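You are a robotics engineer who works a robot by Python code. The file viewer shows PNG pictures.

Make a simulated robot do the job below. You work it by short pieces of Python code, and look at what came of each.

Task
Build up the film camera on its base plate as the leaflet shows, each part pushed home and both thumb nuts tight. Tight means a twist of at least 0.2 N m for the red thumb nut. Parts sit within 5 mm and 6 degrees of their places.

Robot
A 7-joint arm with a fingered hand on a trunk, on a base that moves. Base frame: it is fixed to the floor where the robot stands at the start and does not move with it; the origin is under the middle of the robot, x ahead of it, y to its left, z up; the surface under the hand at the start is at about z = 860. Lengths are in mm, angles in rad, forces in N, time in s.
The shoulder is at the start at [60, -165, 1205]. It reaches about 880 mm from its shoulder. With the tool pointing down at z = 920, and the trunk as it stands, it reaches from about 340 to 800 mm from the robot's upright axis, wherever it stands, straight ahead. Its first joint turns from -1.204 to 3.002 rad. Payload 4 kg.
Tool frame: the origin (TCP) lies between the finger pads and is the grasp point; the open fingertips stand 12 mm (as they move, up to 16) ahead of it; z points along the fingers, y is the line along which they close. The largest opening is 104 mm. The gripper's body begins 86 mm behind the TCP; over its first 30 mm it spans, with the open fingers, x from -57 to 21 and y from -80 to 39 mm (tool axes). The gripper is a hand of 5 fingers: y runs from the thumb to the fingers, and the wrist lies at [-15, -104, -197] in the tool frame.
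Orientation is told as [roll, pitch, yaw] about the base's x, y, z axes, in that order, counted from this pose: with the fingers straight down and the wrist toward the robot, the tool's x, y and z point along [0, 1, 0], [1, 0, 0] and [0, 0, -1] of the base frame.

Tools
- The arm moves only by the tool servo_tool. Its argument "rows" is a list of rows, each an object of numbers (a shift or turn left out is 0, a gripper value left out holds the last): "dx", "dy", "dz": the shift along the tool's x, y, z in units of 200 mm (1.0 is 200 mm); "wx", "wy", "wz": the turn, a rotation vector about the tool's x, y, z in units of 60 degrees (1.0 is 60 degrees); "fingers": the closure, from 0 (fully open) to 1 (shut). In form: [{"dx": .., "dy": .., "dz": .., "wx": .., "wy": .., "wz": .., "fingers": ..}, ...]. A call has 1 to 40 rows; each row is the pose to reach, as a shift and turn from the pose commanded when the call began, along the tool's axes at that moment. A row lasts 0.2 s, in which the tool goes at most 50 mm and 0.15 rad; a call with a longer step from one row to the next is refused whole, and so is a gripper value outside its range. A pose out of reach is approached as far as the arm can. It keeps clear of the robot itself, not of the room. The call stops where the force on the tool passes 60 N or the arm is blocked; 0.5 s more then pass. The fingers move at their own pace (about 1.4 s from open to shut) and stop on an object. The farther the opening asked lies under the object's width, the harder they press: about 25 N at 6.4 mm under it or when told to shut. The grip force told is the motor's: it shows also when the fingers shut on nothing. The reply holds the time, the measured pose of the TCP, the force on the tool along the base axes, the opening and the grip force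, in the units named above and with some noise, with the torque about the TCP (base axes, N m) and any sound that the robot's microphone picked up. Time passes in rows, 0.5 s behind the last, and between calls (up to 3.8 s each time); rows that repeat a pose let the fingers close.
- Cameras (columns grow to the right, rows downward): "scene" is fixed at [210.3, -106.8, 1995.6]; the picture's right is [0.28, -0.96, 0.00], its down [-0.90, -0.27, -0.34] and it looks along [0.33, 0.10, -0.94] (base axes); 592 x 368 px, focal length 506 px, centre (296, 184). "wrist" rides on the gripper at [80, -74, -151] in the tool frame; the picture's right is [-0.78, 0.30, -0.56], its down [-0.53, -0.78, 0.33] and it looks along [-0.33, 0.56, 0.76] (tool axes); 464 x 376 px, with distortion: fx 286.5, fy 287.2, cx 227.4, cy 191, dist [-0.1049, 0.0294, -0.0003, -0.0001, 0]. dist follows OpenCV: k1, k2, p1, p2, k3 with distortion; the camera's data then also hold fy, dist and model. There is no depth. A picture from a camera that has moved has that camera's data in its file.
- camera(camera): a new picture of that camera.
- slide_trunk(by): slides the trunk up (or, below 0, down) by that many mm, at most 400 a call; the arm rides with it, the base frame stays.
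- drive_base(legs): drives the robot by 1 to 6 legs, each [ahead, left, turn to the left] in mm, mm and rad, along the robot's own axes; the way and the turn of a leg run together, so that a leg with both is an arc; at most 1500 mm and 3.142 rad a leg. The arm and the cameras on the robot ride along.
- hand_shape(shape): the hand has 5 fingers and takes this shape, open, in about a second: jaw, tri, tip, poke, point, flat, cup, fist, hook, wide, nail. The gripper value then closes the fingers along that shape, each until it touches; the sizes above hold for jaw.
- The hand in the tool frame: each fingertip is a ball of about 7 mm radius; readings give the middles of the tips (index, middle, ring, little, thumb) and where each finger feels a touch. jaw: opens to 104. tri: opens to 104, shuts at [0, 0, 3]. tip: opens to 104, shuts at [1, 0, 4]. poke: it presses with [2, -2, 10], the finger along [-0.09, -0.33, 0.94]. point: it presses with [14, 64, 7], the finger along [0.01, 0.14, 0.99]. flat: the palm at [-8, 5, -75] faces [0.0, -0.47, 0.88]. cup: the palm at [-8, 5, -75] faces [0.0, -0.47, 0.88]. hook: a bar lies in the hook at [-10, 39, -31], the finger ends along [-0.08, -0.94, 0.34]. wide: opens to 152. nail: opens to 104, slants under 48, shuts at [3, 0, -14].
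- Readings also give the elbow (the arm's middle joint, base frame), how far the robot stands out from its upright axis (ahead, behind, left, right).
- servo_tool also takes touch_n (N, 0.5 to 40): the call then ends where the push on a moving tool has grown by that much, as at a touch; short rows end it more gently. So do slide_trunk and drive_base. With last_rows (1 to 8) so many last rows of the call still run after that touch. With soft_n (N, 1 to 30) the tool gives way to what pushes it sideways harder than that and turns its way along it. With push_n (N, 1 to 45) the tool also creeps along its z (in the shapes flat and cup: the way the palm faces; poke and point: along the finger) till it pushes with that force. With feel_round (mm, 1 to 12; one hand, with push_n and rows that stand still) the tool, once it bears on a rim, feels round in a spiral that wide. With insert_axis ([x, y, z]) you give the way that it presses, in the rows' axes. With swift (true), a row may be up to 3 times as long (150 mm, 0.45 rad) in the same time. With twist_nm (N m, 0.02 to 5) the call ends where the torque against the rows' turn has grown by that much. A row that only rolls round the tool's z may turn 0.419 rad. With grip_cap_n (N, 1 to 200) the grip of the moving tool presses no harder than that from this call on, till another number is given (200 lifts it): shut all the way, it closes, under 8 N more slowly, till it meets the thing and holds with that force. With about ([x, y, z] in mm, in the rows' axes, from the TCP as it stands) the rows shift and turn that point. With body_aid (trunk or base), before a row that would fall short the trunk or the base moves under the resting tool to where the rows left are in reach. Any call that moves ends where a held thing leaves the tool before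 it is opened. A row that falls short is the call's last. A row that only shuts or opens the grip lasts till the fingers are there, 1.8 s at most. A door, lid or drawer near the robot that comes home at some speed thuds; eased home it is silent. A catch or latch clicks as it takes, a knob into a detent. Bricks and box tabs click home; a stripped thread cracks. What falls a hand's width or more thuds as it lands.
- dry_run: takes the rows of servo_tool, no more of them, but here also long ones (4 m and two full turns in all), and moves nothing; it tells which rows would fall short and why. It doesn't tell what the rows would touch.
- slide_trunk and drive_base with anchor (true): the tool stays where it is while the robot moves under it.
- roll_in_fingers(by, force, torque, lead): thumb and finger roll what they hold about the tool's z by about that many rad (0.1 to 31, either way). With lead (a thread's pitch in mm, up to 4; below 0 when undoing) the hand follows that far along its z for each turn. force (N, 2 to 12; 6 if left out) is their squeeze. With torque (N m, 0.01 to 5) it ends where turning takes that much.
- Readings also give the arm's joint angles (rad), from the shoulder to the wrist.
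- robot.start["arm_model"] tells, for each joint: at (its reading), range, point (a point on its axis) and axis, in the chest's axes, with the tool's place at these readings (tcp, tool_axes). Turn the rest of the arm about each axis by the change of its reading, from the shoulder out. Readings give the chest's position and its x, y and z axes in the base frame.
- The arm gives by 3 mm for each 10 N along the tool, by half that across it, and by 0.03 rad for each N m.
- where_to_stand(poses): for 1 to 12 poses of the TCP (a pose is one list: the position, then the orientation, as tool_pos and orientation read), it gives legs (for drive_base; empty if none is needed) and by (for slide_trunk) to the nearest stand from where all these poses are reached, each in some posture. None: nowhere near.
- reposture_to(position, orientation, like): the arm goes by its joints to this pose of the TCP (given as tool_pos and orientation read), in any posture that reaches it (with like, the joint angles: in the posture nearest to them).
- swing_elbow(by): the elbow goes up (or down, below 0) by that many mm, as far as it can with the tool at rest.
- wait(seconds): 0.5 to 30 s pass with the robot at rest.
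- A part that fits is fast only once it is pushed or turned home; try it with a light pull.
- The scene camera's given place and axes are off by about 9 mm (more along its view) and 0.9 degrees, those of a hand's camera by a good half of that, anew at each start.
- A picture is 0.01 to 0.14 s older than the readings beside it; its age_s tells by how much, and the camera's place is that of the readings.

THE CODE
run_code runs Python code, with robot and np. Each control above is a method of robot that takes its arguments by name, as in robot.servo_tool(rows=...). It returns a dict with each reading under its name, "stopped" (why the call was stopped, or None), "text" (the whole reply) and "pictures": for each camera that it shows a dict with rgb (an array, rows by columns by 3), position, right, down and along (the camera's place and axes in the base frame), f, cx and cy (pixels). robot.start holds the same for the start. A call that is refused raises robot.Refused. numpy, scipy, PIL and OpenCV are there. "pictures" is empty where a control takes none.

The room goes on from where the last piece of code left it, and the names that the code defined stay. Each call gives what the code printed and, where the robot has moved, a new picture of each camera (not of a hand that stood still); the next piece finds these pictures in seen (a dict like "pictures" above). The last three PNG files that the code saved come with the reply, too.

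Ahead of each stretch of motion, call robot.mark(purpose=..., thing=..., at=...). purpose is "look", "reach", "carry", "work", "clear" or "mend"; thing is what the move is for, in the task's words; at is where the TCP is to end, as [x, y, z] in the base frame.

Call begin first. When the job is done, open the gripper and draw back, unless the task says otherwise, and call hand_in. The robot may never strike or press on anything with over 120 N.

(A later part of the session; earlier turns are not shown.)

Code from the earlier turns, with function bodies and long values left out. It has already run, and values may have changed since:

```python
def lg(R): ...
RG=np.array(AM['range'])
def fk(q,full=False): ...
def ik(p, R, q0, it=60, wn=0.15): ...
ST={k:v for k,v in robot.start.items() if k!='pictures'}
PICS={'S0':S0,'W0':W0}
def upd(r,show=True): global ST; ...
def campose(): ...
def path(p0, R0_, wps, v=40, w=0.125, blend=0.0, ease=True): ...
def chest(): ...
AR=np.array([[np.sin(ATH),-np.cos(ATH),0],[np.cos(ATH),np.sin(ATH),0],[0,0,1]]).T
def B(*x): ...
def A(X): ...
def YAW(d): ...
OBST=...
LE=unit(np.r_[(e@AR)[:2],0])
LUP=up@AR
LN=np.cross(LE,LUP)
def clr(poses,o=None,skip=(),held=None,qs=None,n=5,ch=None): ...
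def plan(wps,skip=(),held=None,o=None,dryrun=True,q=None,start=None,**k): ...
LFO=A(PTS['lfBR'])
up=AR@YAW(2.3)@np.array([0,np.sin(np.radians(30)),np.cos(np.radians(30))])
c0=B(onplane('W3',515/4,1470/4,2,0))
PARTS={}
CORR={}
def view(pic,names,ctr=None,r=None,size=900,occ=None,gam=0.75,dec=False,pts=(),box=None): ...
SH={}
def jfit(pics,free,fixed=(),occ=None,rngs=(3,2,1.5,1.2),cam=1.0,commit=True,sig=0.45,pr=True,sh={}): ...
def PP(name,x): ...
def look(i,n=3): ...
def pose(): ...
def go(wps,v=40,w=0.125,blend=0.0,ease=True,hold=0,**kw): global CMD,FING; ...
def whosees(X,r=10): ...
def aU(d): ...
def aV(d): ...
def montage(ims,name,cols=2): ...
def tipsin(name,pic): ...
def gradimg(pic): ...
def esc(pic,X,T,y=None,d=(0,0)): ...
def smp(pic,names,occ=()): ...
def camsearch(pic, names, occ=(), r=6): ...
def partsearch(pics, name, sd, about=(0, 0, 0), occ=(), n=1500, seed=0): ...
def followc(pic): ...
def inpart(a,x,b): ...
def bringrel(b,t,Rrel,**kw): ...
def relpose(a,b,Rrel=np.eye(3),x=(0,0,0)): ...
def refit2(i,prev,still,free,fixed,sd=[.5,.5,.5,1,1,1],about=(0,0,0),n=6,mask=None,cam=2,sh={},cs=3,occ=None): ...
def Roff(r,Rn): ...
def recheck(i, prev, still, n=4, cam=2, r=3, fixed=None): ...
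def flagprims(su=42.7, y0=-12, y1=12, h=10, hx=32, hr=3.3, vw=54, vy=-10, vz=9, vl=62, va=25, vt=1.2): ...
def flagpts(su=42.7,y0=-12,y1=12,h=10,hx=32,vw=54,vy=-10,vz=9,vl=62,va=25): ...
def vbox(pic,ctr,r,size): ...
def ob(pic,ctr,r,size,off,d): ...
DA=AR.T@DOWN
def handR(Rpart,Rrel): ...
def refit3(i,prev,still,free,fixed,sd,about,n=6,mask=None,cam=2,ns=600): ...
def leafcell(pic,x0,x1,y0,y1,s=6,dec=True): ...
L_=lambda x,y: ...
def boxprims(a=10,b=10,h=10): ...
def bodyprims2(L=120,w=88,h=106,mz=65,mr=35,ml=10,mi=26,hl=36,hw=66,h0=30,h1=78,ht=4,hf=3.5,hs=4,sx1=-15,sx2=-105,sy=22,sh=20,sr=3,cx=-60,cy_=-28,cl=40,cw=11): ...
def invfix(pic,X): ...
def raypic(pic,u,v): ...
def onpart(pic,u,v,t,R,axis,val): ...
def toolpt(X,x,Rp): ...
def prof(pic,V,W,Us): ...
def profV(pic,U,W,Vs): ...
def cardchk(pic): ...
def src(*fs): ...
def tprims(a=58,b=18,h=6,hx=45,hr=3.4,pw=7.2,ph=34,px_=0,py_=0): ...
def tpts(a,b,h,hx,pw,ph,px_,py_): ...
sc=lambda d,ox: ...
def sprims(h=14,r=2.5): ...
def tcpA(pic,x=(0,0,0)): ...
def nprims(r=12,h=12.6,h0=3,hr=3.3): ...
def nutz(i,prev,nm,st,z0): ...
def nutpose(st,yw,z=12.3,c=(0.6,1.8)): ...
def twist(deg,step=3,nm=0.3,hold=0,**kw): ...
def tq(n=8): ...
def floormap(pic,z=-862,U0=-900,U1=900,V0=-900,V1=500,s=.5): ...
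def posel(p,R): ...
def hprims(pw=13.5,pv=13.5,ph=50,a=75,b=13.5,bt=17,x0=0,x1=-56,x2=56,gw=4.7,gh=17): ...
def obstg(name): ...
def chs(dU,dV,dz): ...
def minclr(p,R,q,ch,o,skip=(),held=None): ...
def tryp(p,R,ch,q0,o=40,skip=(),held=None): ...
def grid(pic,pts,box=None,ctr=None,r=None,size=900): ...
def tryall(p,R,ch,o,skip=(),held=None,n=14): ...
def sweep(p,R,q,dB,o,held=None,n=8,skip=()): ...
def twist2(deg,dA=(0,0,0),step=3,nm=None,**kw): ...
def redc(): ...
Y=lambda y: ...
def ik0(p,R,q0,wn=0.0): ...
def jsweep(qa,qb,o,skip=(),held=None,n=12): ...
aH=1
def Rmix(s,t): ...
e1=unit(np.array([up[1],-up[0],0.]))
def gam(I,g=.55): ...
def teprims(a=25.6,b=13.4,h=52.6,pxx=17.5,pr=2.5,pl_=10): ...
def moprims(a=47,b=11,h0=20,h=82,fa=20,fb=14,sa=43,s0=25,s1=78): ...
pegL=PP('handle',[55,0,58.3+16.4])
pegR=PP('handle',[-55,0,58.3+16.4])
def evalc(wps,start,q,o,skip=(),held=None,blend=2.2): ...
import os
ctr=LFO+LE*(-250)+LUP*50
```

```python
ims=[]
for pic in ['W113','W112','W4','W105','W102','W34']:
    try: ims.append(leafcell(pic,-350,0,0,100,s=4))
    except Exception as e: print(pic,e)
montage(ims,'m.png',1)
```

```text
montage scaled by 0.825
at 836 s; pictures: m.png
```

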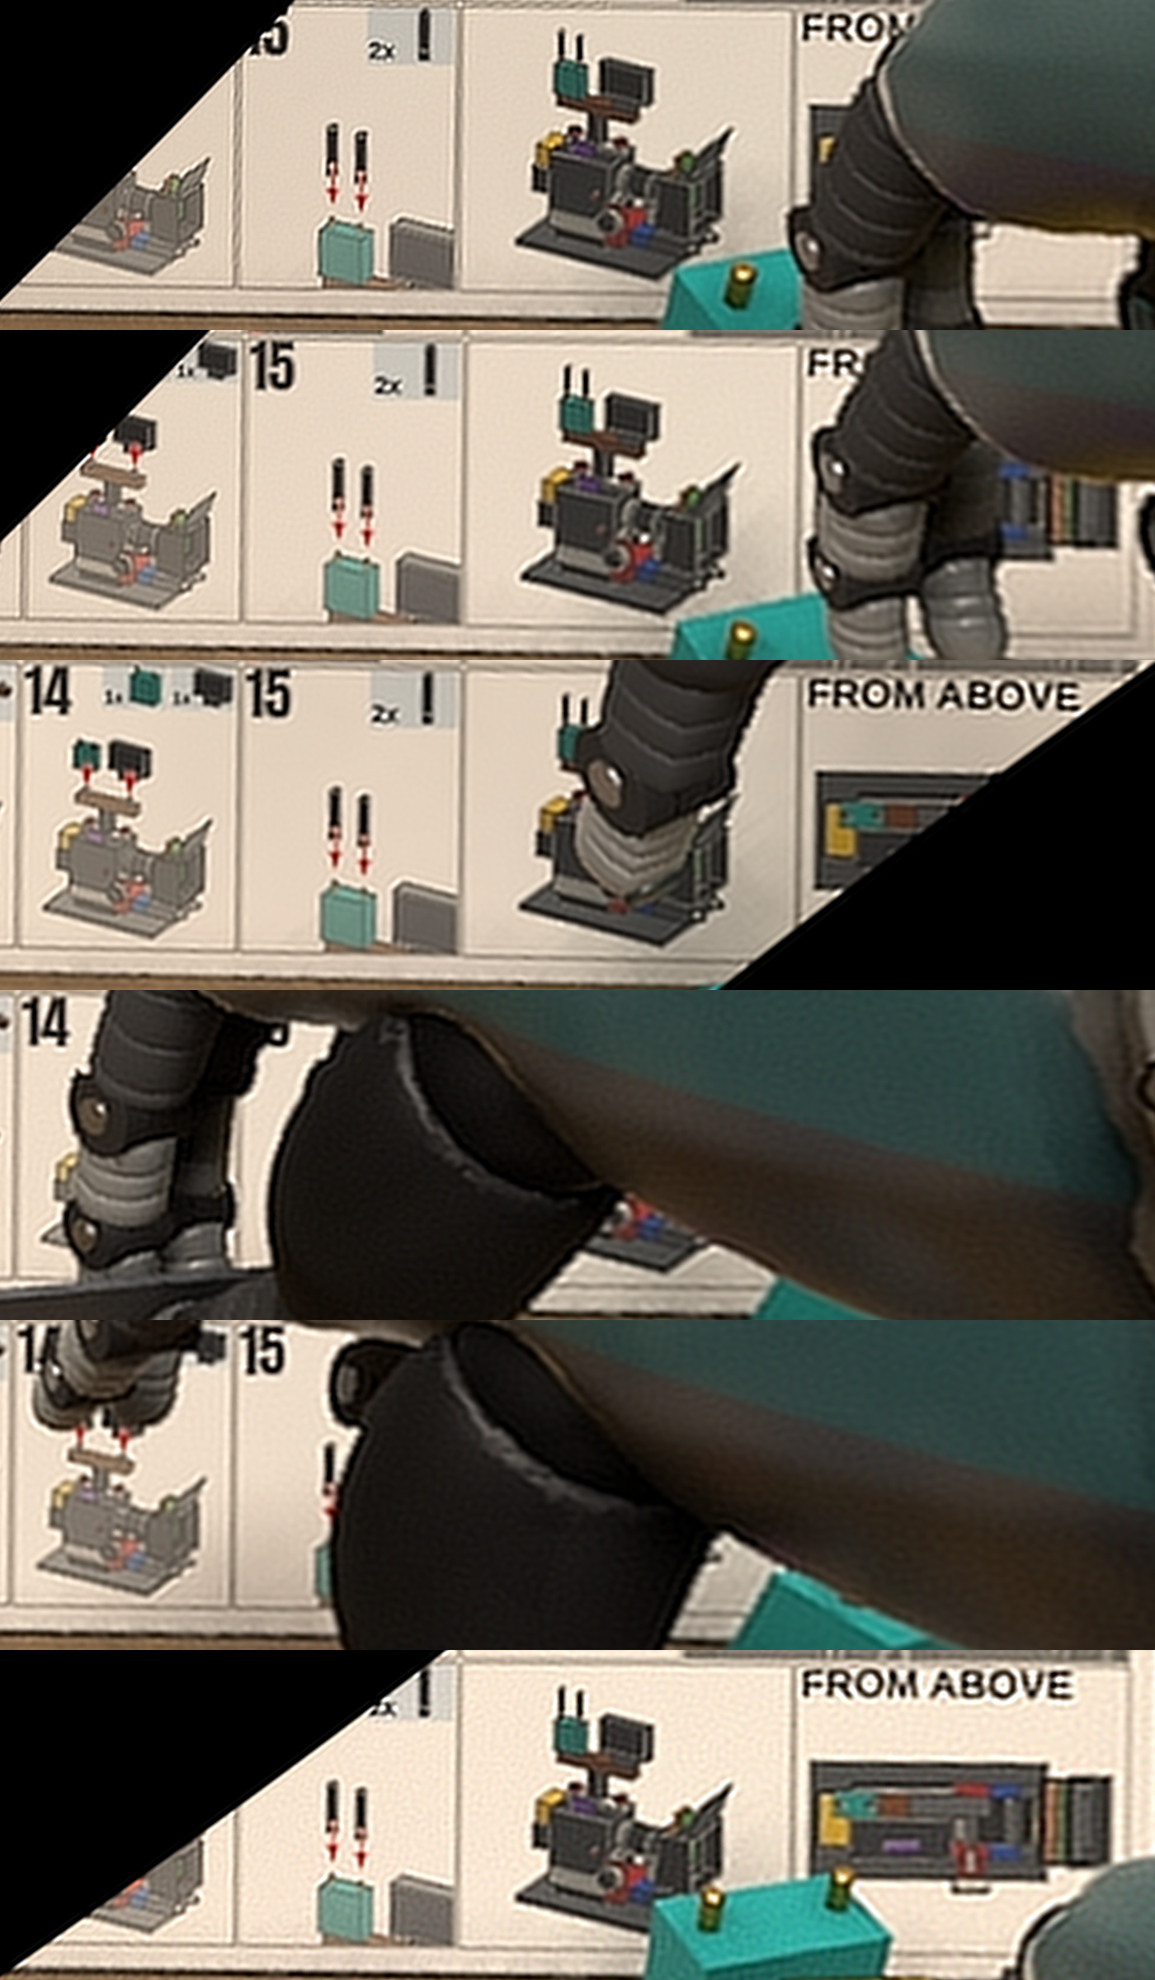

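```python
ims=[]
for pic in ['W113','W112','W4']:
    ims.append(leafcell(pic,-200,-130,50,100,s=9));ims.append(leafcell(pic,-265,-205,8,68,s=8))
montage(ims,'m.png',2)
ims=[]
for pic in ['W4','W112']:
    ims.append(leafcell(pic,-345,-275,55,102,s=10));ims.append(leafcell(pic,-245,-205,75,102,s=14))
montage(ims,'m2.png',2)
for pic,d in whosees(PP('monitor',[0,0,50]))[:12]: print(pic,d,A(PICS[pic]['position']).round())
```

```text
W113 186 [-349.  -51.  211.]
W112 213 [-348.  -51.  243.]
W152 323 [-139.  -87.  350.]
W150 324 [-136.  -88.  350.]
W149 326 [-136.  -88.  352.]
W148 327 [-135.  -87.  353.]
W146 332 [-135.  -88.  358.]
W144 333 [-136.  -89.  360.]
W147 333 [-134.  -88.  358.]
W145 334 [-136.  -91.  360.]
W143 340 [-136.  -89.  367.]
W163 382 [-21. -93. 349.]
at 836 s; pictures: m.png, m2.png
```

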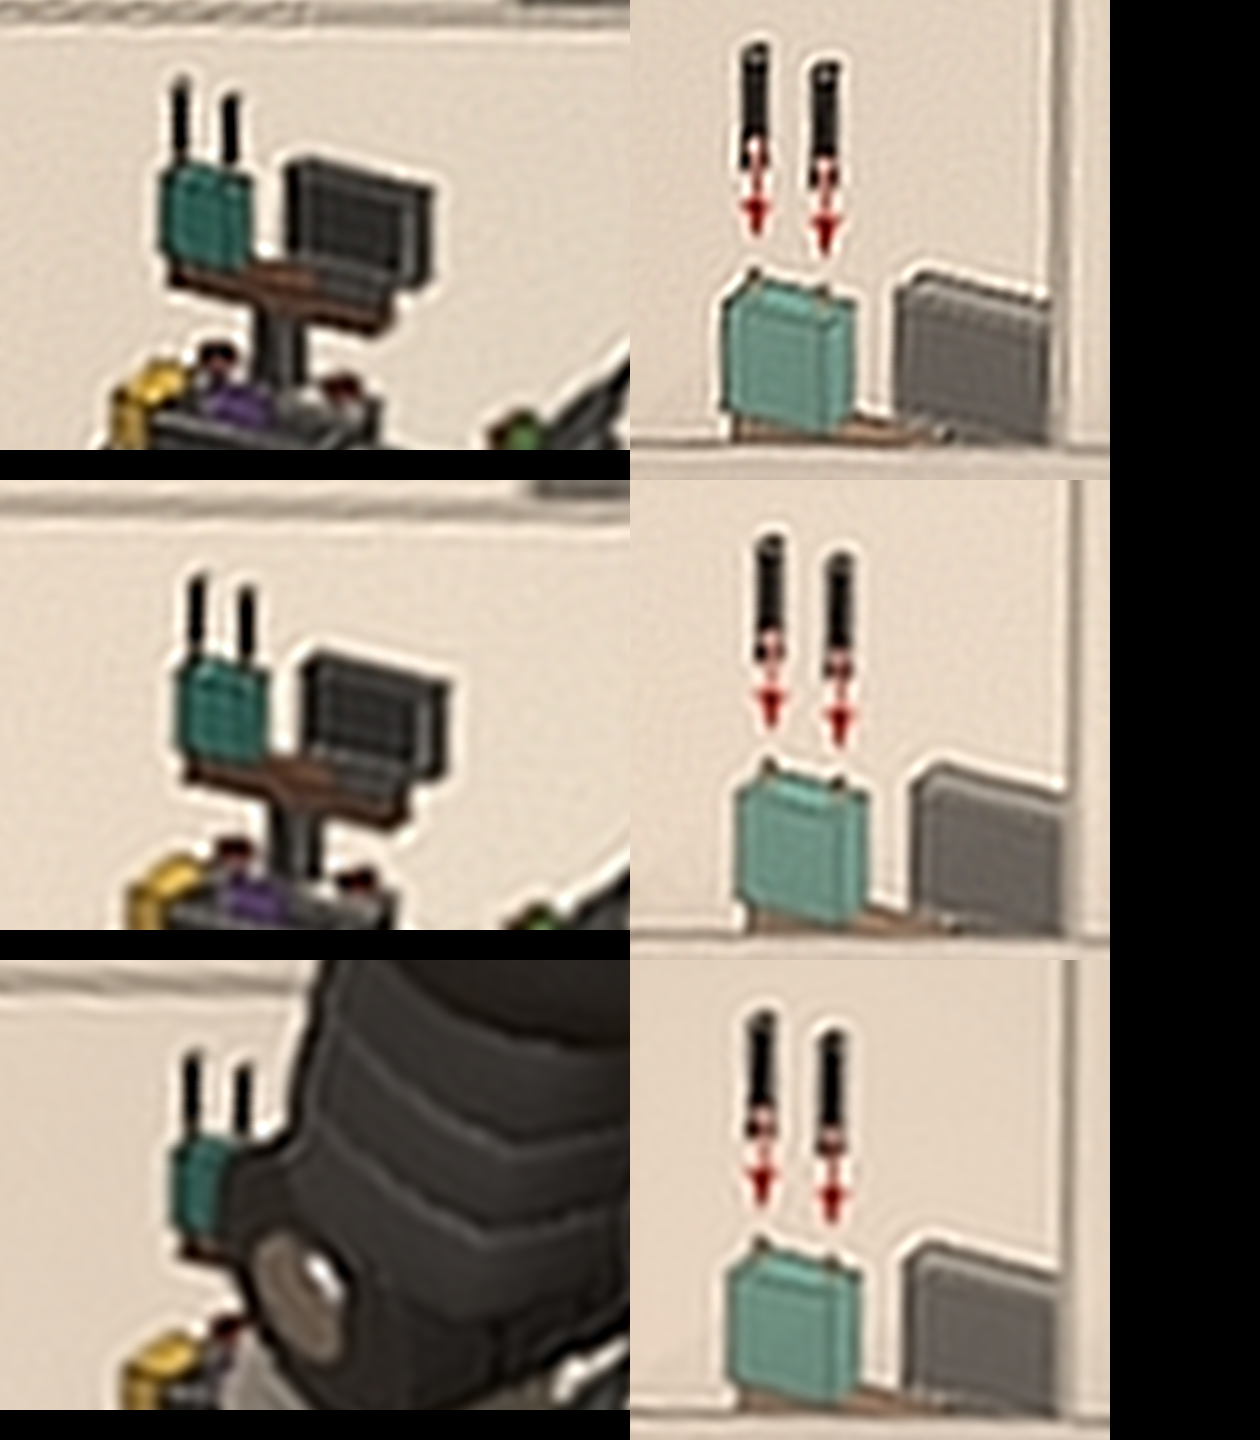

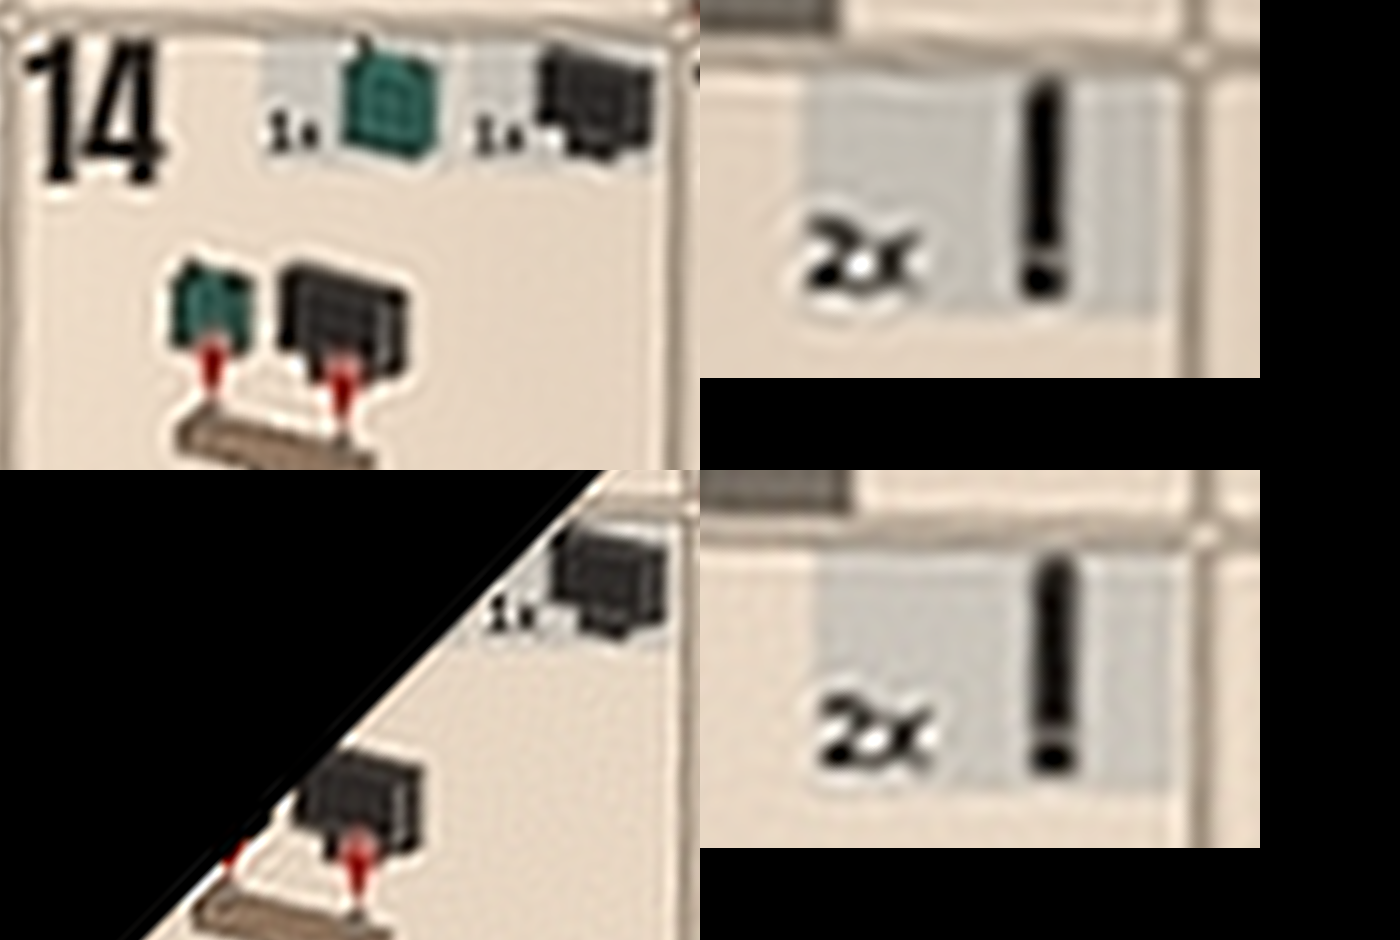

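```python
ims=[view(p,[],ctr=PP('monitor',[0,0,45]),r=65,size=500,gam=0.6) for p in ['W113','W112','W152','W143','W163','S184']]
montage(ims,'m.png',3)
print(whosees(PP('teal',[0,0,30]))[:12])
ims=[view(p,[],ctr=PP('teal',[0,0,30]),r=50,size=500,gam=0.7) for p,d in whosees(PP('teal',[0,0,30]))[:6]]
montage(ims,'m2.png',3)
```

```text
[('W113', 265), ('W112', 287), ('W122', 299), ('W34', 316), ('W121', 335), ('W151', 349), ('W153', 354), ('W64', 366), ('W63', 367), ('W118', 369), ('W119', 370), ('W116', 371)]
at 836 s; pictures: m.png, m2.png
```

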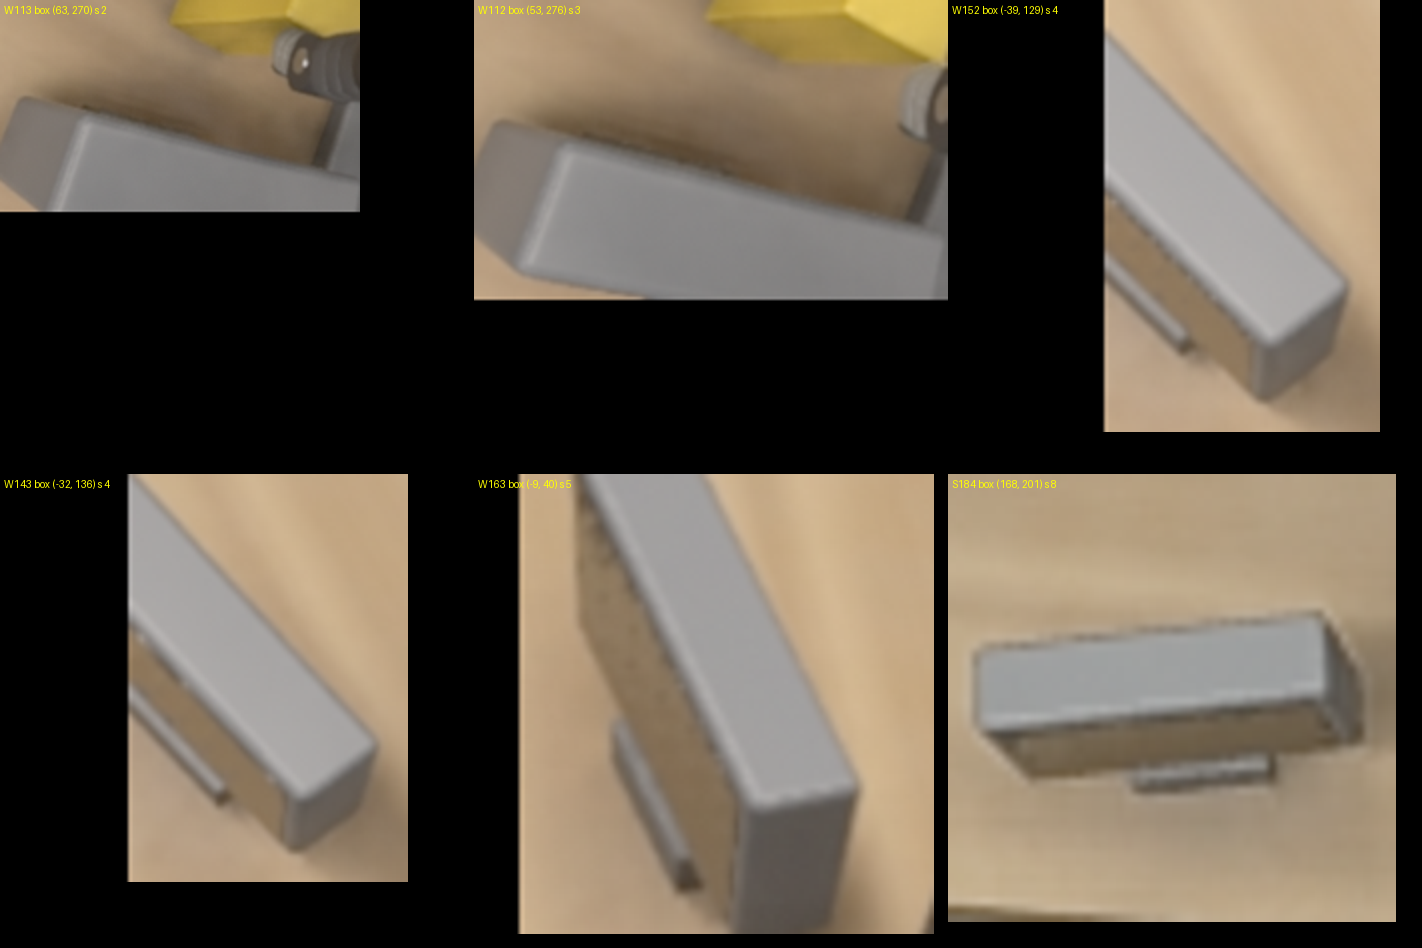

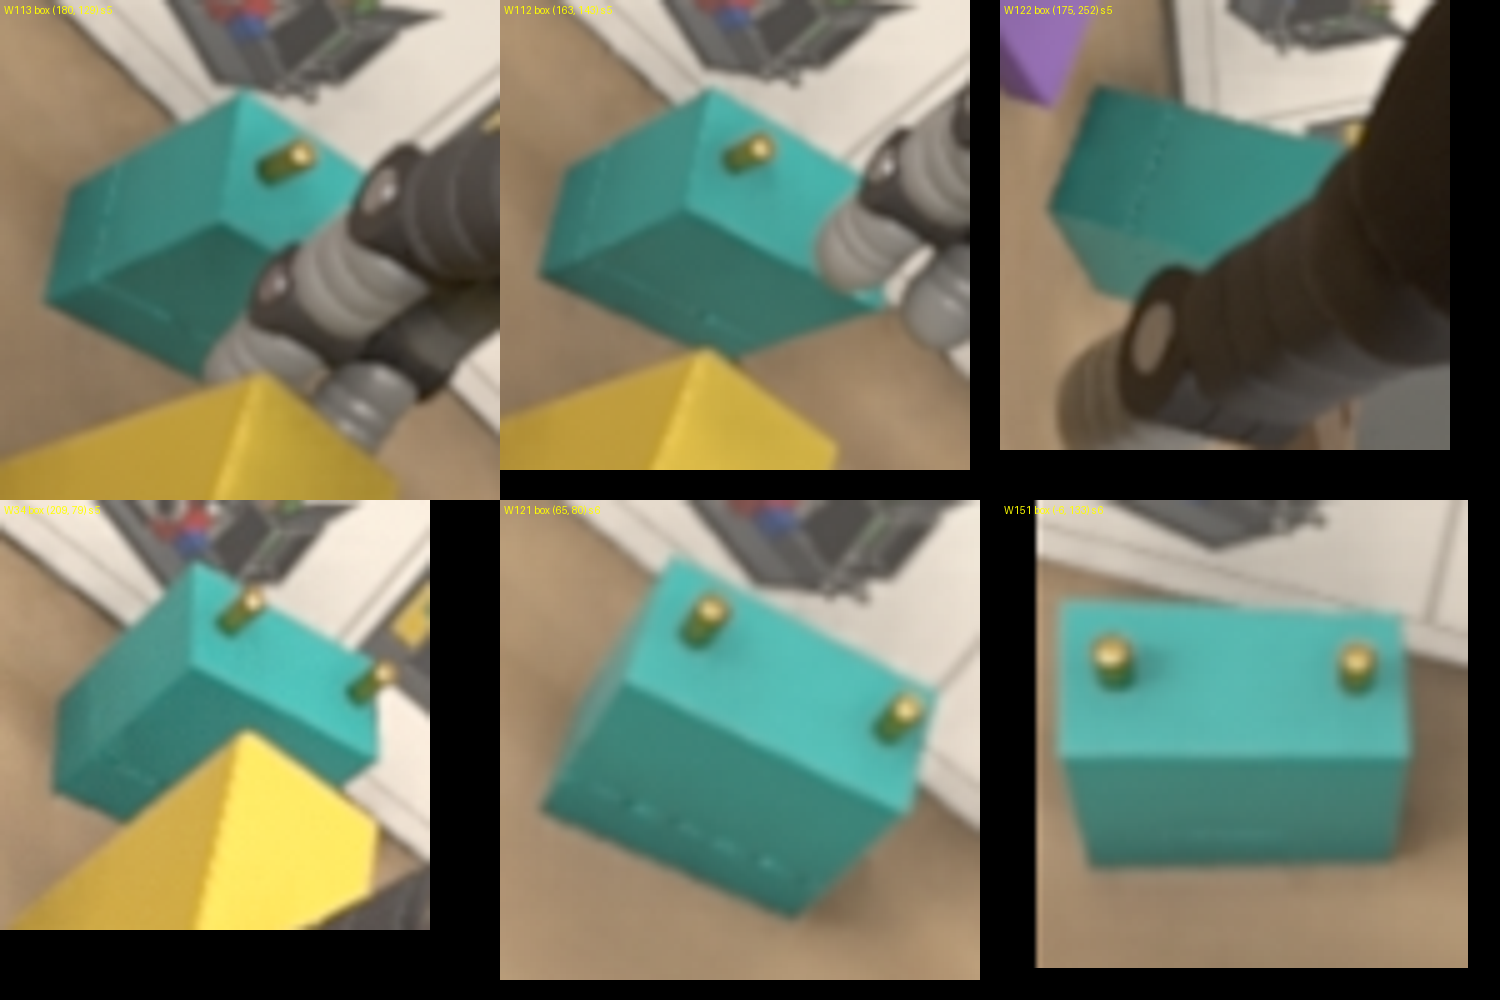

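```python
print(SH['teal'][1],SH['monitor'][1]);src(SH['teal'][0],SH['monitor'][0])
print(PARTS['teal']['t'],PARTS['monitor']['t'],pegL,pegR,DA, ST['shape'])
Rte=PARTS['teal']['R'];Rmo=PARTS['monitor']['R'];Rbar=YAW(-0.6)
qd=np.array([1.0,0.6,-0.8,1.7,0.0,0.9,0.0])
def best(p,R,ch,o,skip=(),held=None,n=16):
    r=tryall(p,R,ch,o,skip,held,n=n)
    return sorted(r,key=lambda x:-min(x[1]*100,x[2][0]))[:2]
SKT=['teal#0','teal#1','teal#2'];SKM=['monitor#0','monitor#1']
for dV,dz in [(-80,0),(-130,0)]:
  ch=chs(0,dV,dz);print('== stand',dV,dz)
  for nm,Rr in [('I',np.eye(3)),('aV-10',aV(-10)),('aU15',aU(15))]:
    print(nm,'pick ',best(B(PP('teal',[0,0,38])),handR(Rte,Rr),ch,46,SKT))
    print(nm,'place',best(B(pegL+[0,0,38]),handR(Rbar,Rr),ch,46,SKT))
```

```text
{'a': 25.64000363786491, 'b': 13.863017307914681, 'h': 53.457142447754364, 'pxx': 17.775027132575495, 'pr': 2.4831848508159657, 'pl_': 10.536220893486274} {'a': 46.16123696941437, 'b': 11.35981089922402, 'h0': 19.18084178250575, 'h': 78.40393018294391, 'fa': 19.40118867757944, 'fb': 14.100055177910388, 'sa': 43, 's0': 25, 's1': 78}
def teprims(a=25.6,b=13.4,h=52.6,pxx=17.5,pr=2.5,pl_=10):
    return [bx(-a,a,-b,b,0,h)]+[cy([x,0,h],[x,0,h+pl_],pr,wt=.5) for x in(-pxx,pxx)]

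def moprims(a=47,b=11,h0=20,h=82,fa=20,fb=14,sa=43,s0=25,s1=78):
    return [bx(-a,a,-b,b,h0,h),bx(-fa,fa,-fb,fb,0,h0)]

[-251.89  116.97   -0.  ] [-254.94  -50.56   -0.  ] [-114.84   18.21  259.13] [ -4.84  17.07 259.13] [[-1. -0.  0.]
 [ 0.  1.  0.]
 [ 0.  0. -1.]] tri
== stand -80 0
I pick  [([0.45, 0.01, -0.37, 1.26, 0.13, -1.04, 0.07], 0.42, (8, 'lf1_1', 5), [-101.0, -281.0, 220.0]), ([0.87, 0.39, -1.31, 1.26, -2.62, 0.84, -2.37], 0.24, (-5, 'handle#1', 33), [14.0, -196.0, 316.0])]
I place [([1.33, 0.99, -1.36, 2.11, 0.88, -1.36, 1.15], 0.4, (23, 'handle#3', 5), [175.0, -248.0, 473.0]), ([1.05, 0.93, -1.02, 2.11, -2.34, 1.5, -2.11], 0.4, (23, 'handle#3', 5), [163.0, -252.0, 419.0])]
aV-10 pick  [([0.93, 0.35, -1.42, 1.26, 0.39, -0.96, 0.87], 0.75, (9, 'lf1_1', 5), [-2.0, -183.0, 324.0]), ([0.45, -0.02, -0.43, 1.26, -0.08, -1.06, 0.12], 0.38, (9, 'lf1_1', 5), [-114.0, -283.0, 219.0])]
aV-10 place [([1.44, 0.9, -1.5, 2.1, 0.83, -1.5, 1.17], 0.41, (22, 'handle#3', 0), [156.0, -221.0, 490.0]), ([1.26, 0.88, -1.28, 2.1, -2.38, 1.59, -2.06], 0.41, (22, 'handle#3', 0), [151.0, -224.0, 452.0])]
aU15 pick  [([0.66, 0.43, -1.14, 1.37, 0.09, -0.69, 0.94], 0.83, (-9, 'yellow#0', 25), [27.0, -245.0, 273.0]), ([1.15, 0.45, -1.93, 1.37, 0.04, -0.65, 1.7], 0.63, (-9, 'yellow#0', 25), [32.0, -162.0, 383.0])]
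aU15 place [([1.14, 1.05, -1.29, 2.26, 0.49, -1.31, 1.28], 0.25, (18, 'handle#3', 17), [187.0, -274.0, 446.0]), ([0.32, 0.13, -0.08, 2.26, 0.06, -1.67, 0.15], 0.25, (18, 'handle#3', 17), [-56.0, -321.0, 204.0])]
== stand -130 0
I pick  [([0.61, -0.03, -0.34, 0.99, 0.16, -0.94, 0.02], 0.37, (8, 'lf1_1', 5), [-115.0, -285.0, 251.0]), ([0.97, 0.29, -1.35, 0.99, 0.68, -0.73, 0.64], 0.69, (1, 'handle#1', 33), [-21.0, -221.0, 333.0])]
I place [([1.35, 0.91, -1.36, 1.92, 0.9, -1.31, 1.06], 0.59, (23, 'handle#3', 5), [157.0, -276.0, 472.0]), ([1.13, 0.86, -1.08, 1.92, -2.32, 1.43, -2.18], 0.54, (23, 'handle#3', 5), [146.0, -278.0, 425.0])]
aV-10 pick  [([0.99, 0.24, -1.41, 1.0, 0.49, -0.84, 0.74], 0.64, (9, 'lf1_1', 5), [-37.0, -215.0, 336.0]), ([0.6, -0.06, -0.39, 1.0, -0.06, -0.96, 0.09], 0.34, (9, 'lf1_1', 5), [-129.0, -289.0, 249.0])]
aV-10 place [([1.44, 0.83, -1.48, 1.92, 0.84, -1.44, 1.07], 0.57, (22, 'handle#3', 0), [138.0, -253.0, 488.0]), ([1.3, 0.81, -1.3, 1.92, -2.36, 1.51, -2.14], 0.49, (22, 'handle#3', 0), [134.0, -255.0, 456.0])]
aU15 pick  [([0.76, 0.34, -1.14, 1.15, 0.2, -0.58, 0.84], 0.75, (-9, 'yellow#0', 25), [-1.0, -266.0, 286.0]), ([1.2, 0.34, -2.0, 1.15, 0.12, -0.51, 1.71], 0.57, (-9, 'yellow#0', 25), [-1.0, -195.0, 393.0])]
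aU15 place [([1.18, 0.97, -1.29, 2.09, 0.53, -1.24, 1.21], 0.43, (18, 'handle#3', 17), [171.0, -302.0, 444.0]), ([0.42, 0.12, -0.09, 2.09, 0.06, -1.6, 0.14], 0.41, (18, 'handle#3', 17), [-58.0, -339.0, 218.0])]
at 836 s; pictures: none, as the robot has not moved
```

```python
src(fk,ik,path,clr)
def evalch(wps,start,q,o,ch,skip=(),held=None,blend=2.2,pr=True,**k):
    ps=path(start[0],start[1],wps,blend=blend,**k);c,Rc=ch;qs=[];worst=0;bst=(999,)
    for i,x in enumerate(ps):
        q,ea,eb=ik(Rc.T@(x[0]-c),Rc.T@x[1],q,it=12,wn=0.05);qs.append(q);worst=max(worst,ea+300*eb)
        b,el=minclr(x[0],x[1],q,(c,Rc),o,skip,held)
        if b[0]<bst[0]: bst=(round(float(b[0])),b[1],b[2],i)
    Q=np.array(qs)
    if pr: print('    rows',len(ps),'err %.0f'%worst,'q',q.round(2).tolist(),'mg',np.minimum(Q-RG[:,0],RG[:,1]-Q).min(0).round(2).tolist(),'dqmax %.2f'%np.abs(np.diff(Q,axis=0)).max(),'el',el.round().tolist(),bst,'end',(round(float(b[0])),)+b[1:])
    return ps,qs
print(aH,np.degrees(lg(campose()[1]@Rmix(1,1).T)))
```

```text
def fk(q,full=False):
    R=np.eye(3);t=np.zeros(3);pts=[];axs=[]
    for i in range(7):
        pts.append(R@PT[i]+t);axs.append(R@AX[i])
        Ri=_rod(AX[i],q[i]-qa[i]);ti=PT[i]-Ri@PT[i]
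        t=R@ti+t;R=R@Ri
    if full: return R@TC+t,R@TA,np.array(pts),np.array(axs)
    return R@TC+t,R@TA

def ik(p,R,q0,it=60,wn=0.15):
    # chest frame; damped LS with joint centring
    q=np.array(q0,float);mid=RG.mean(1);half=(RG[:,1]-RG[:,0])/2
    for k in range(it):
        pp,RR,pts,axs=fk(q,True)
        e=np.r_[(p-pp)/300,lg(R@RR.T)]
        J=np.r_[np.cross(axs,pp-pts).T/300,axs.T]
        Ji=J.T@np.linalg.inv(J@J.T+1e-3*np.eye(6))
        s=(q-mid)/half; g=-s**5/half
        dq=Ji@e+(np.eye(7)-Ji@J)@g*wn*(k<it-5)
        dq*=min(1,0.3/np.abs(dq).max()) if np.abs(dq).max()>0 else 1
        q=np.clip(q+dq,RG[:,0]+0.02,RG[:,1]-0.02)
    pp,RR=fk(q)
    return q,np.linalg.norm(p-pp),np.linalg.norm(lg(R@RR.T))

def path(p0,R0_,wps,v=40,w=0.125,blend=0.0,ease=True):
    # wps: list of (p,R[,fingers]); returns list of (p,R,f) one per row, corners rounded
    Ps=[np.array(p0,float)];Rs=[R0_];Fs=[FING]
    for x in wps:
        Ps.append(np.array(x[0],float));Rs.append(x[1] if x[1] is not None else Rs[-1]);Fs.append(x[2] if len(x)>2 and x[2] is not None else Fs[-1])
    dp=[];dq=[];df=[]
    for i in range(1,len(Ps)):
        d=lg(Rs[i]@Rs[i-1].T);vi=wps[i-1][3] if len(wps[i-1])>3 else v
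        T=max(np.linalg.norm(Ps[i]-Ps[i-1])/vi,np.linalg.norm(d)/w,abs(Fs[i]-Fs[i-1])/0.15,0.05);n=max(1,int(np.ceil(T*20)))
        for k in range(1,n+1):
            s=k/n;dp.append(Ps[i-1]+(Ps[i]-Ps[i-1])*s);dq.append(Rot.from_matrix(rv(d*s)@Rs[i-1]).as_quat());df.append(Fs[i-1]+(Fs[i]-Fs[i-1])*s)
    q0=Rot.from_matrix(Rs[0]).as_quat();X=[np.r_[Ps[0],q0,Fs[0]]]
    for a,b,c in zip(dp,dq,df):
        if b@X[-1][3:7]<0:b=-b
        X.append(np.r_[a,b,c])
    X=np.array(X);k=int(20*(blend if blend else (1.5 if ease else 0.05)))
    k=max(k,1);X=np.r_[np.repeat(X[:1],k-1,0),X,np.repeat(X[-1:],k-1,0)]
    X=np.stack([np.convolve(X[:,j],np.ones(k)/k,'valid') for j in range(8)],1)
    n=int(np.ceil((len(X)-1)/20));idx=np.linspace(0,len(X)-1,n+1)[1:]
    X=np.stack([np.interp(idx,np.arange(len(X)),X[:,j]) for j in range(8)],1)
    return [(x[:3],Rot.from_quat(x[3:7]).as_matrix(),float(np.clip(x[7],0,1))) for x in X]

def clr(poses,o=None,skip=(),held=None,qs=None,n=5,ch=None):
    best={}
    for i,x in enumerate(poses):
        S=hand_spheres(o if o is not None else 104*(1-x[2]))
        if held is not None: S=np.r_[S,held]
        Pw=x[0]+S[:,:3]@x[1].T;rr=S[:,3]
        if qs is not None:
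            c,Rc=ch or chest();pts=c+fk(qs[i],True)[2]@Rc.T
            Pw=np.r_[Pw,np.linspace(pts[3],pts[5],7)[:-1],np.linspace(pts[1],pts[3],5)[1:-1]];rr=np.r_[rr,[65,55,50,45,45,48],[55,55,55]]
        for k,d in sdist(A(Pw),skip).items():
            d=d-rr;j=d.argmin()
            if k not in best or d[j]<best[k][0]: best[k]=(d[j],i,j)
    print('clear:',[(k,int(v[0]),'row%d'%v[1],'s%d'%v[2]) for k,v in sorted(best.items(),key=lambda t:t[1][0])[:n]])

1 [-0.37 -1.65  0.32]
at 836 s; pictures: none, as the robot has not moved
```

```python
def jpath(qa_,qb_,ch,n=5):
    c,Rc=ch;out=[]
    for s in np.linspace(0,1,n+1)[1:]:
        p,R=fk(np.array(qa_)*(1-s)+np.array(qb_)*s);out.append((c+Rc@p,Rc@R))
    return out
pc,Rc_=campose();qn=np.array(ST['joint angles'])
c_,Rch=chest()
ps,qs=evalch([(pc+AR@[0,-28,3],Rc_)],(pc,Rc_),qn,37,chest(),skip=['handle#0','handle#1','handle#2','handle#3'])
q1=qs[-1];ch=chs(0,-100,0);p1=pc+AR@[0,-128,3]
gT=np.array([0,0,38.])
for ang in (-8,-12,-16):
    print('lean',ang)
    Rg=handR(Rte,aV(ang));pg=B(PP('teal',gT))
    pre=pg+AR@[-8,-8,55]
    for nm,wps in [('A',[(B([-150,-105,235]),Rmix(.85,.62)),(B([-235,-40,200]),Rmix(.65,.25)),(pre+AR@[-3,-15,25],Rg),(pre,Rg),(pg,Rg)]),
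                   ('B',[(B([-150,-90,215]),Rmix(.75,.75)),(B([-245,-10,180]),Rmix(.56,.35)),(pre+AR@[-3,-15,25],Rg),(pre,Rg),(pg,Rg)]),
                   ('C',[(B([-140,-115,235]),Rmix(.95,.5)),(B([-240,-30,190]),Rmix(.75,.1)),(pre+AR@[-3,-15,25],Rg),(pre,Rg),(pg,Rg)])]:
        print(nm);ps,qs=evalch(wps,(p1,Rc_),q1,46,ch,skip=SKT)
```

```text
rows 3 err 0 q [0.75, 1.44, -1.84, 2.15, -1.84, -0.85, 1.13] mg [1.91, 1.12, 0.72, 0.36, 1.02, 1.16, 1.85] dqmax 0.03 el [236.0, -326.0, 468.0] (7, 'nut1#0', 0, 0) end (11, 'card#0', 1)
lean -8
A
    rows 22 err 0 q [0.97, 0.32, -1.45, 1.17, 0.48, -0.88, 0.84] mg [1.89, 0.73, 0.75, 0.1, 1.05, 0.88, 1.87] dqmax 0.20 el [-10.0, -193.0, 335.0] (9, 'lf1_1', 5, 21) end (9, 'lf1_1', 5)
B
    rows 23 err 0 q [0.93, 0.32, -1.37, 1.17, 0.44, -0.9, 0.79] mg [1.78, 0.72, 0.74, 0.29, 1.04, 0.78, 1.57] dqmax 0.20 el [-12.0, -200.0, 323.0] (9, 'lf1_1', 5, 22) end (9, 'lf1_1', 5)
C
    rows 23 err 0 q [1.0, 0.33, -1.49, 1.17, 0.49, -0.87, 0.87] mg [1.82, 0.73, 0.75, 0.07, 1.05, 0.95, 1.88] dqmax 0.40 el [-9.0, -190.0, 340.0] (9, 'lf1_1', 5, 22) end (9, 'lf1_1', 5)
lean -12
A
    rows 22 err 0 q [0.97, 0.3, -1.46, 1.16, 0.42, -0.93, 0.85] mg [1.89, 0.7, 0.75, 0.1, 1.05, 0.84, 1.87] dqmax 0.21 el [-18.0, -191.0, 333.0] (9, 'lf1_1', 5, 21) end (9, 'lf1_1', 5)
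B
    rows 23 err 0 q [0.93, 0.29, -1.37, 1.16, 0.38, -0.95, 0.8] mg [1.78, 0.69, 0.74, 0.29, 1.04, 0.77, 1.57] dqmax 0.19 el [-20.0, -199.0, 321.0] (9, 'lf1_1', 5, 22) end (9, 'lf1_1', 5)
C
    rows 23 err 0 q [1.0, 0.3, -1.51, 1.16, 0.44, -0.92, 0.88] mg [1.82, 0.7, 0.75, 0.07, 1.05, 0.9, 1.88] dqmax 0.40 el [-17.0, -187.0, 340.0] (9, 'lf1_1', 5, 22) end (9, 'lf1_1', 5)
lean -16
A
    rows 22 err 0 q [0.97, 0.27, -1.47, 1.15, 0.36, -0.98, 0.86] mg [1.89, 0.67, 0.75, 0.1, 1.05, 0.8, 1.87] dqmax 0.21 el [-27.0, -190.0, 332.0] (10, 'lf1_1', 5, 21) end (10, 'lf1_1', 5)
B
    rows 23 err 0 q [0.92, 0.27, -1.38, 1.15, 0.32, -1.0, 0.8] mg [1.78, 0.67, 0.74, 0.29, 1.04, 0.76, 1.57] dqmax 0.17 el [-29.0, -198.0, 320.0] (10, 'lf1_1', 5, 22) end (10, 'lf1_1', 5)
C
    rows 23 err 0 q [1.0, 0.27, -1.53, 1.15, 0.39, -0.97, 0.89] mg [1.82, 0.68, 0.75, 0.07, 1.05, 0.85, 1.88] dqmax 0.40 el [-26.0, -185.0, 339.0] (10, 'lf1_1', 5, 22) end (10, 'lf1_1', 5)
at 836 s; pictures: none, as the robot has not moved
```

```python
LFS=[k for k in OBST if k.startswith('lf1')]
for ang in (0,-8,-12,-16):
    print('lean',ang)
    Rg=handR(Rte,aV(ang));pg=B(PP('teal',gT));pre=pg+AR@[-8,-8,55]
    wps=[(B([-150,-90,215]),Rmix(.75,.75)),(B([-245,-10,180]),Rmix(.56,.35)),(pre+AR@[-3,-15,25],Rg),(pre,Rg),(pg,Rg)]
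    ps,qs=evalch(wps,(p1,Rc_),q1,46,ch,skip=SKT+LFS+['leaflet','table'])
    clr(ps,o=46,skip=SKT,qs=qs,ch=ch,n=7)
    Rp=handR(Rbar,aV(ang));pp=B(pegL+gT)
    wps=[(pg+AR@[0,-5,60],Rg),(B([-225,70,290]),Rp),(pp+AR@[-25,10,50],Rp),(pp+AR@[0,0,25],Rp),(pp,Rp)]
    ps2,qs2=evalch(wps,(pg,Rg),qs[-1],28,ch,skip=SKT+LFS+['leaflet','table'])
```

```text
lean 0
    rows 23 err 0 q [0.93, 0.36, -1.37, 1.16, 0.59, -0.78, 0.76] mg [1.78, 0.76, 0.74, 0.29, 1.04, 0.78, 1.57] dqmax 0.21 el [3.0, -202.0, 328.0] (-4, 'handle#1', 33, 22) end (-4, 'handle#1', 33)
clear: [('handle#1', -3, 'row22', 's33'), ('lf1_1', 8, 'row22', 's5'), ('lf1_2', 8, 'row22', 's6'), ('handle#3', 13, 'row22', 's33'), ('lf1_3', 14, 'row22', 's7'), ('leaflet', 15, 'row22', 's5'), ('lf1_0', 17, 'row22', 's5')]
    rows 14 err 0 q [1.17, 0.93, -1.15, 2.04, 0.84, -1.43, 1.05] mg [1.72, 0.77, 1.21, 0.48, 1.99, 0.46, 1.92] dqmax 0.11 el [162.0, -261.0, 439.0] (-4, 'handle#1', 33, 0) end (17, 'handle#3', 5)
lean -8
    rows 23 err 0 q [0.93, 0.32, -1.37, 1.17, 0.44, -0.9, 0.79] mg [1.78, 0.72, 0.74, 0.29, 1.04, 0.78, 1.57] dqmax 0.20 el [-12.0, -200.0, 323.0] (16, 'leaflet', 5, 22) end (16, 'leaflet', 5)
clear: [('lf1_1', 9, 'row22', 's5'), ('lf1_2', 9, 'row22', 's6'), ('lf1_3', 15, 'row22', 's7'), ('leaflet', 16, 'row22', 's5'), ('lf1_0', 17, 'row22', 's0'), ('handle#1', 20, 'row22', 's33'), ('lf1_4', 24, 'row22', 's7')]
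    rows 14 err 0 q [1.19, 0.85, -1.18, 2.03, 0.76, -1.57, 1.01] mg [1.72, 0.73, 1.2, 0.48, 2.07, 0.33, 1.98] dqmax 0.12 el [145.0, -243.0, 435.0] (16, 'handle#3', 0, 13) end (16, 'handle#3', 0)
lean -12
    rows 23 err 0 q [0.93, 0.29, -1.37, 1.16, 0.38, -0.95, 0.8] mg [1.78, 0.69, 0.74, 0.29, 1.04, 0.77, 1.57] dqmax 0.19 el [-20.0, -199.0, 321.0] (17, 'leaflet', 5, 22) end (17, 'leaflet', 5)
clear: [('lf1_1', 9, 'row22', 's5'), ('lf1_2', 10, 'row22', 's6'), ('lf1_3', 16, 'row22', 's7'), ('leaflet', 16, 'row22', 's5'), ('lf1_0', 16, 'row22', 's0'), ('lf1_4', 24, 'row22', 's7'), ('table', 25, 'row22', 's0')]
    rows 14 err 0 q [1.19, 0.82, -1.19, 2.03, 0.71, -1.64, 0.99] mg [1.72, 0.7, 1.2, 0.49, 2.12, 0.26, 2.01] dqmax 0.12 el [136.0, -234.0, 434.0] (15, 'handle#3', 0, 13) end (15, 'handle#3', 0)
lean -16
    rows 23 err 0 q [0.92, 0.27, -1.38, 1.15, 0.32, -1.0, 0.8] mg [1.78, 0.67, 0.74, 0.29, 1.04, 0.76, 1.57] dqmax 0.17 el [-29.0, -198.0, 320.0] (17, 'leaflet', 5, 22) end (17, 'leaflet', 5)
clear: [('lf1_1', 9, 'row22', 's5'), ('lf1_2', 10, 'row22', 's6'), ('lf1_0', 16, 'row22', 's0'), ('leaflet', 17, 'row22', 's5'), ('lf1_3', 17, 'row22', 's7'), ('table', 24, 'row22', 's0'), ('lf1_4', 25, 'row22', 's7')]
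    rows 14 err 0 q [1.2, 0.78, -1.21, 2.02, 0.67, -1.7, 0.97] mg [1.71, 0.68, 1.19, 0.49, 2.16, 0.2, 2.03] dqmax 0.12 el [127.0, -225.0, 432.0] (15, 'handle#3', 0, 13) end (15, 'handle#3', 0)
at 836 s; pictures: none, as the robot has not moved
```

```python
pc,Rc_=campose()
wps=[(pc+AR@[0,-27,3],Rc_,None,14),(pc+AR@[0,-42,18],Rc_,None,20)]
ps,qs=plan(wps,o=37,blend=1.0)
print(OBST['card#0'],OBST['handle#1'])
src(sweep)
```

```text
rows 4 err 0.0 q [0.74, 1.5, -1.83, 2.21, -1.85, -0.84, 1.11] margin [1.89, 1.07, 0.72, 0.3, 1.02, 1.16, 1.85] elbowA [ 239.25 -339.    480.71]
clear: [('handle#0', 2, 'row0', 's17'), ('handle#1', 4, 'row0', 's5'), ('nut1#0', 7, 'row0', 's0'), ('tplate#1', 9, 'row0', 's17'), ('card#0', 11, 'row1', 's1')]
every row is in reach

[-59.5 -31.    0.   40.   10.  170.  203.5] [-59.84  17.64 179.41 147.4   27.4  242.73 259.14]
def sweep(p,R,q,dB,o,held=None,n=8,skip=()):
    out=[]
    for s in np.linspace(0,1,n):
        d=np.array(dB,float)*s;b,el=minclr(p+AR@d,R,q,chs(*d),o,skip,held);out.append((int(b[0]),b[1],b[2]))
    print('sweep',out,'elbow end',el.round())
at 836 s; pictures: scene, wrist
```

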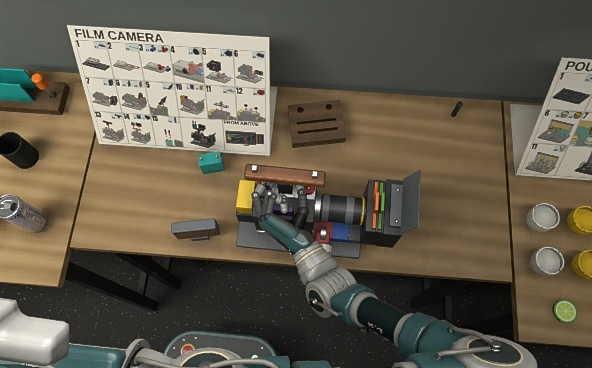

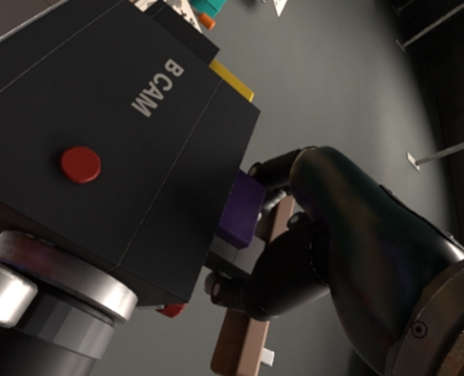

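```python
robot.mark(purpose='clear',thing='handle',at=(pc+AR@[0,-142,18]).round().tolist())
r=go(wps,blend=1.0,touch_n=6);print(r['stopped'])
if not r['stopped']:
    p_,R_=pose();sweep(p_,R_,np.array(ST['joint angles']),[0,-100,0],37)
    if A(p_)[1]<-24 and A(p_)[2]>233:
        r=upd(robot.drive_base(legs=[[-100,0,0]]));CMD=None;print(r['stopped'],A(pose()[0]),r['text'][:900])
```

```text
t 838.1 pos [478.4, 15.1, 1100.3] ori [-90.58   0.8  101.36] F [-0.7, -0.8, -0.8] T [0.03, 0.0, 0.03] open 36.9 grip 0.0 | stop: None 
  atA [-60.43 -29.98 238.71] errA [ 1.11 -1.47 -0.24] [ 0.02 -0.03 -0.09] FA [ 0.65 -0.84 -0.8 ] q [0.771, 1.499, -1.873, 2.22, -1.847, -0.85, 1.101]
None
sweep [(18, 'card#0', 0), (19, 'card#0', 0), (25, 'card#0', 0), (35, 'card#0', 0), (47, 'card#0', 0), (59, 'card#0', 0), (73, 'card#0', 0), (86, 'card#0', 0)] elbow end [ 240. -440.  482.]
t 839.8 pos [381.0, -5.5, 1102.2] ori [-90.58   0.8  101.36] F [0.5, -0.5, 0.1] T [-0.02, -0.01, 0.0] open 36.9 grip 0.0 | stop: None 
None [ -59.4  -129.25  239.97] t: 839.8
tool_pos: [381.0, -5.5, 1102.2]
orientation: [-1.581, 0.014, 1.769]
force: [0.5, -0.5, 0.1]
ft_torque: [-0.02, -0.01, 0.0]
opening: 36.9
grasp_force: 0.0
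shape: tri
fingertips: [[9.4, 25.2, 3.9], [-9.1, 25.7, 3.1], [-24.8, -6.3, -55.5], [-35.6, -8.8, -60.7], [0.2, -26.1, 2.5]]
joint angles: [0.771, 1.499, -1.873, 2.22, -1.847, -0.85, 1.101]
elbow: [134.0, -358.6, 1346.1]
trunk travel left (down, up): [-876.0, 34.0]
robot x, y, heading: [-47.0, 120.3, 0.195]
stands out: [409.0, 240.0, 240.0, 576.0]
chest position: [-46.4, 115.3, 1381.6]
chest axes: [[0.9807, 0.1957, -0.0002], [-0.1957, 0.9807, 0.0035], [0.0009, -0.0034, 1.0]]
stops so far: 1, the hardest at 64 N
at 840 s; pictures: scene, wrist
```

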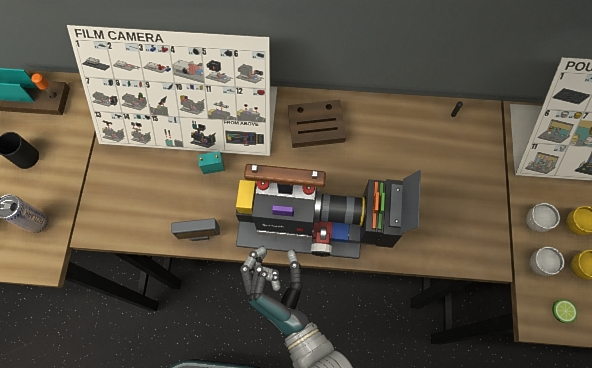

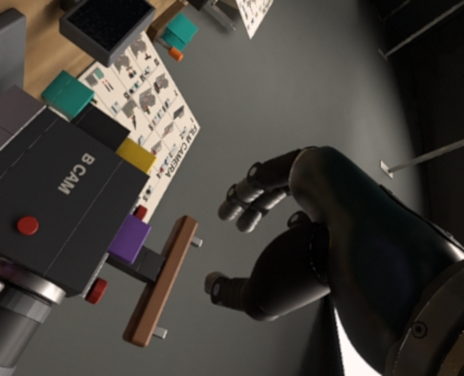

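```python
pics=look(185,6)
CORR['S185']=CORR['S183'].copy();CORR['W185']=CORR['W183'].copy()
print(CORR['S183'],CORR['W183'],SH['handle'][1]);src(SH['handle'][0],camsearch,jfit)
camsearch('W185',['body','handle','tplate','nut1','nut2','yellow','card','teal','monitor'],[],r=4)
montage([view('W185',['body','handle','tplate','nut1','nut2','yellow','card','teal','monitor'],box=(0,0,240,376),size=960),view('S185',['body','handle','tplate','nut1','nut2','yellow','card','teal','monitor'],box=(160,140,340,260),size=900)],'m.png',2)
```

```text
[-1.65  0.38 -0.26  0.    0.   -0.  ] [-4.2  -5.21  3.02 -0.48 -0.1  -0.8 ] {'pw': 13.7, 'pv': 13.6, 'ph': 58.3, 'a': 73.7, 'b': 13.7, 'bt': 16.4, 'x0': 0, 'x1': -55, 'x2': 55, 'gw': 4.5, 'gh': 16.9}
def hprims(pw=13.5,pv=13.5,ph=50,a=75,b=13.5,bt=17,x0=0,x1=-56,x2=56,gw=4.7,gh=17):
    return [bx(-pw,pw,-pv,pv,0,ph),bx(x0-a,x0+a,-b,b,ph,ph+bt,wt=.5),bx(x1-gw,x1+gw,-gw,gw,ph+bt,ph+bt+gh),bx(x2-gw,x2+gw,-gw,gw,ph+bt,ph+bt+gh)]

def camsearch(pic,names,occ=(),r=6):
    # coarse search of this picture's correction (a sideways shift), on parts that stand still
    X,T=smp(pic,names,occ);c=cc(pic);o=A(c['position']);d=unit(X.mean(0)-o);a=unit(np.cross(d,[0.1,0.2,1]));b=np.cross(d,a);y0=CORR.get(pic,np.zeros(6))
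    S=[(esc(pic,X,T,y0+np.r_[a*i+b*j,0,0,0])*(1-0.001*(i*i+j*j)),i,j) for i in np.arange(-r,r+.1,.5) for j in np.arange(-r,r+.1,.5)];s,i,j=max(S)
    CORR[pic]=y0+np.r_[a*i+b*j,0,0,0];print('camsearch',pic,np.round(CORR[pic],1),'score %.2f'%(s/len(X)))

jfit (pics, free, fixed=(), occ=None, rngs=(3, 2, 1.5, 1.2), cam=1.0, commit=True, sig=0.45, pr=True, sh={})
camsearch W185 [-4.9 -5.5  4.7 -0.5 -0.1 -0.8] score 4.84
at 840 s; pictures: m.png
```

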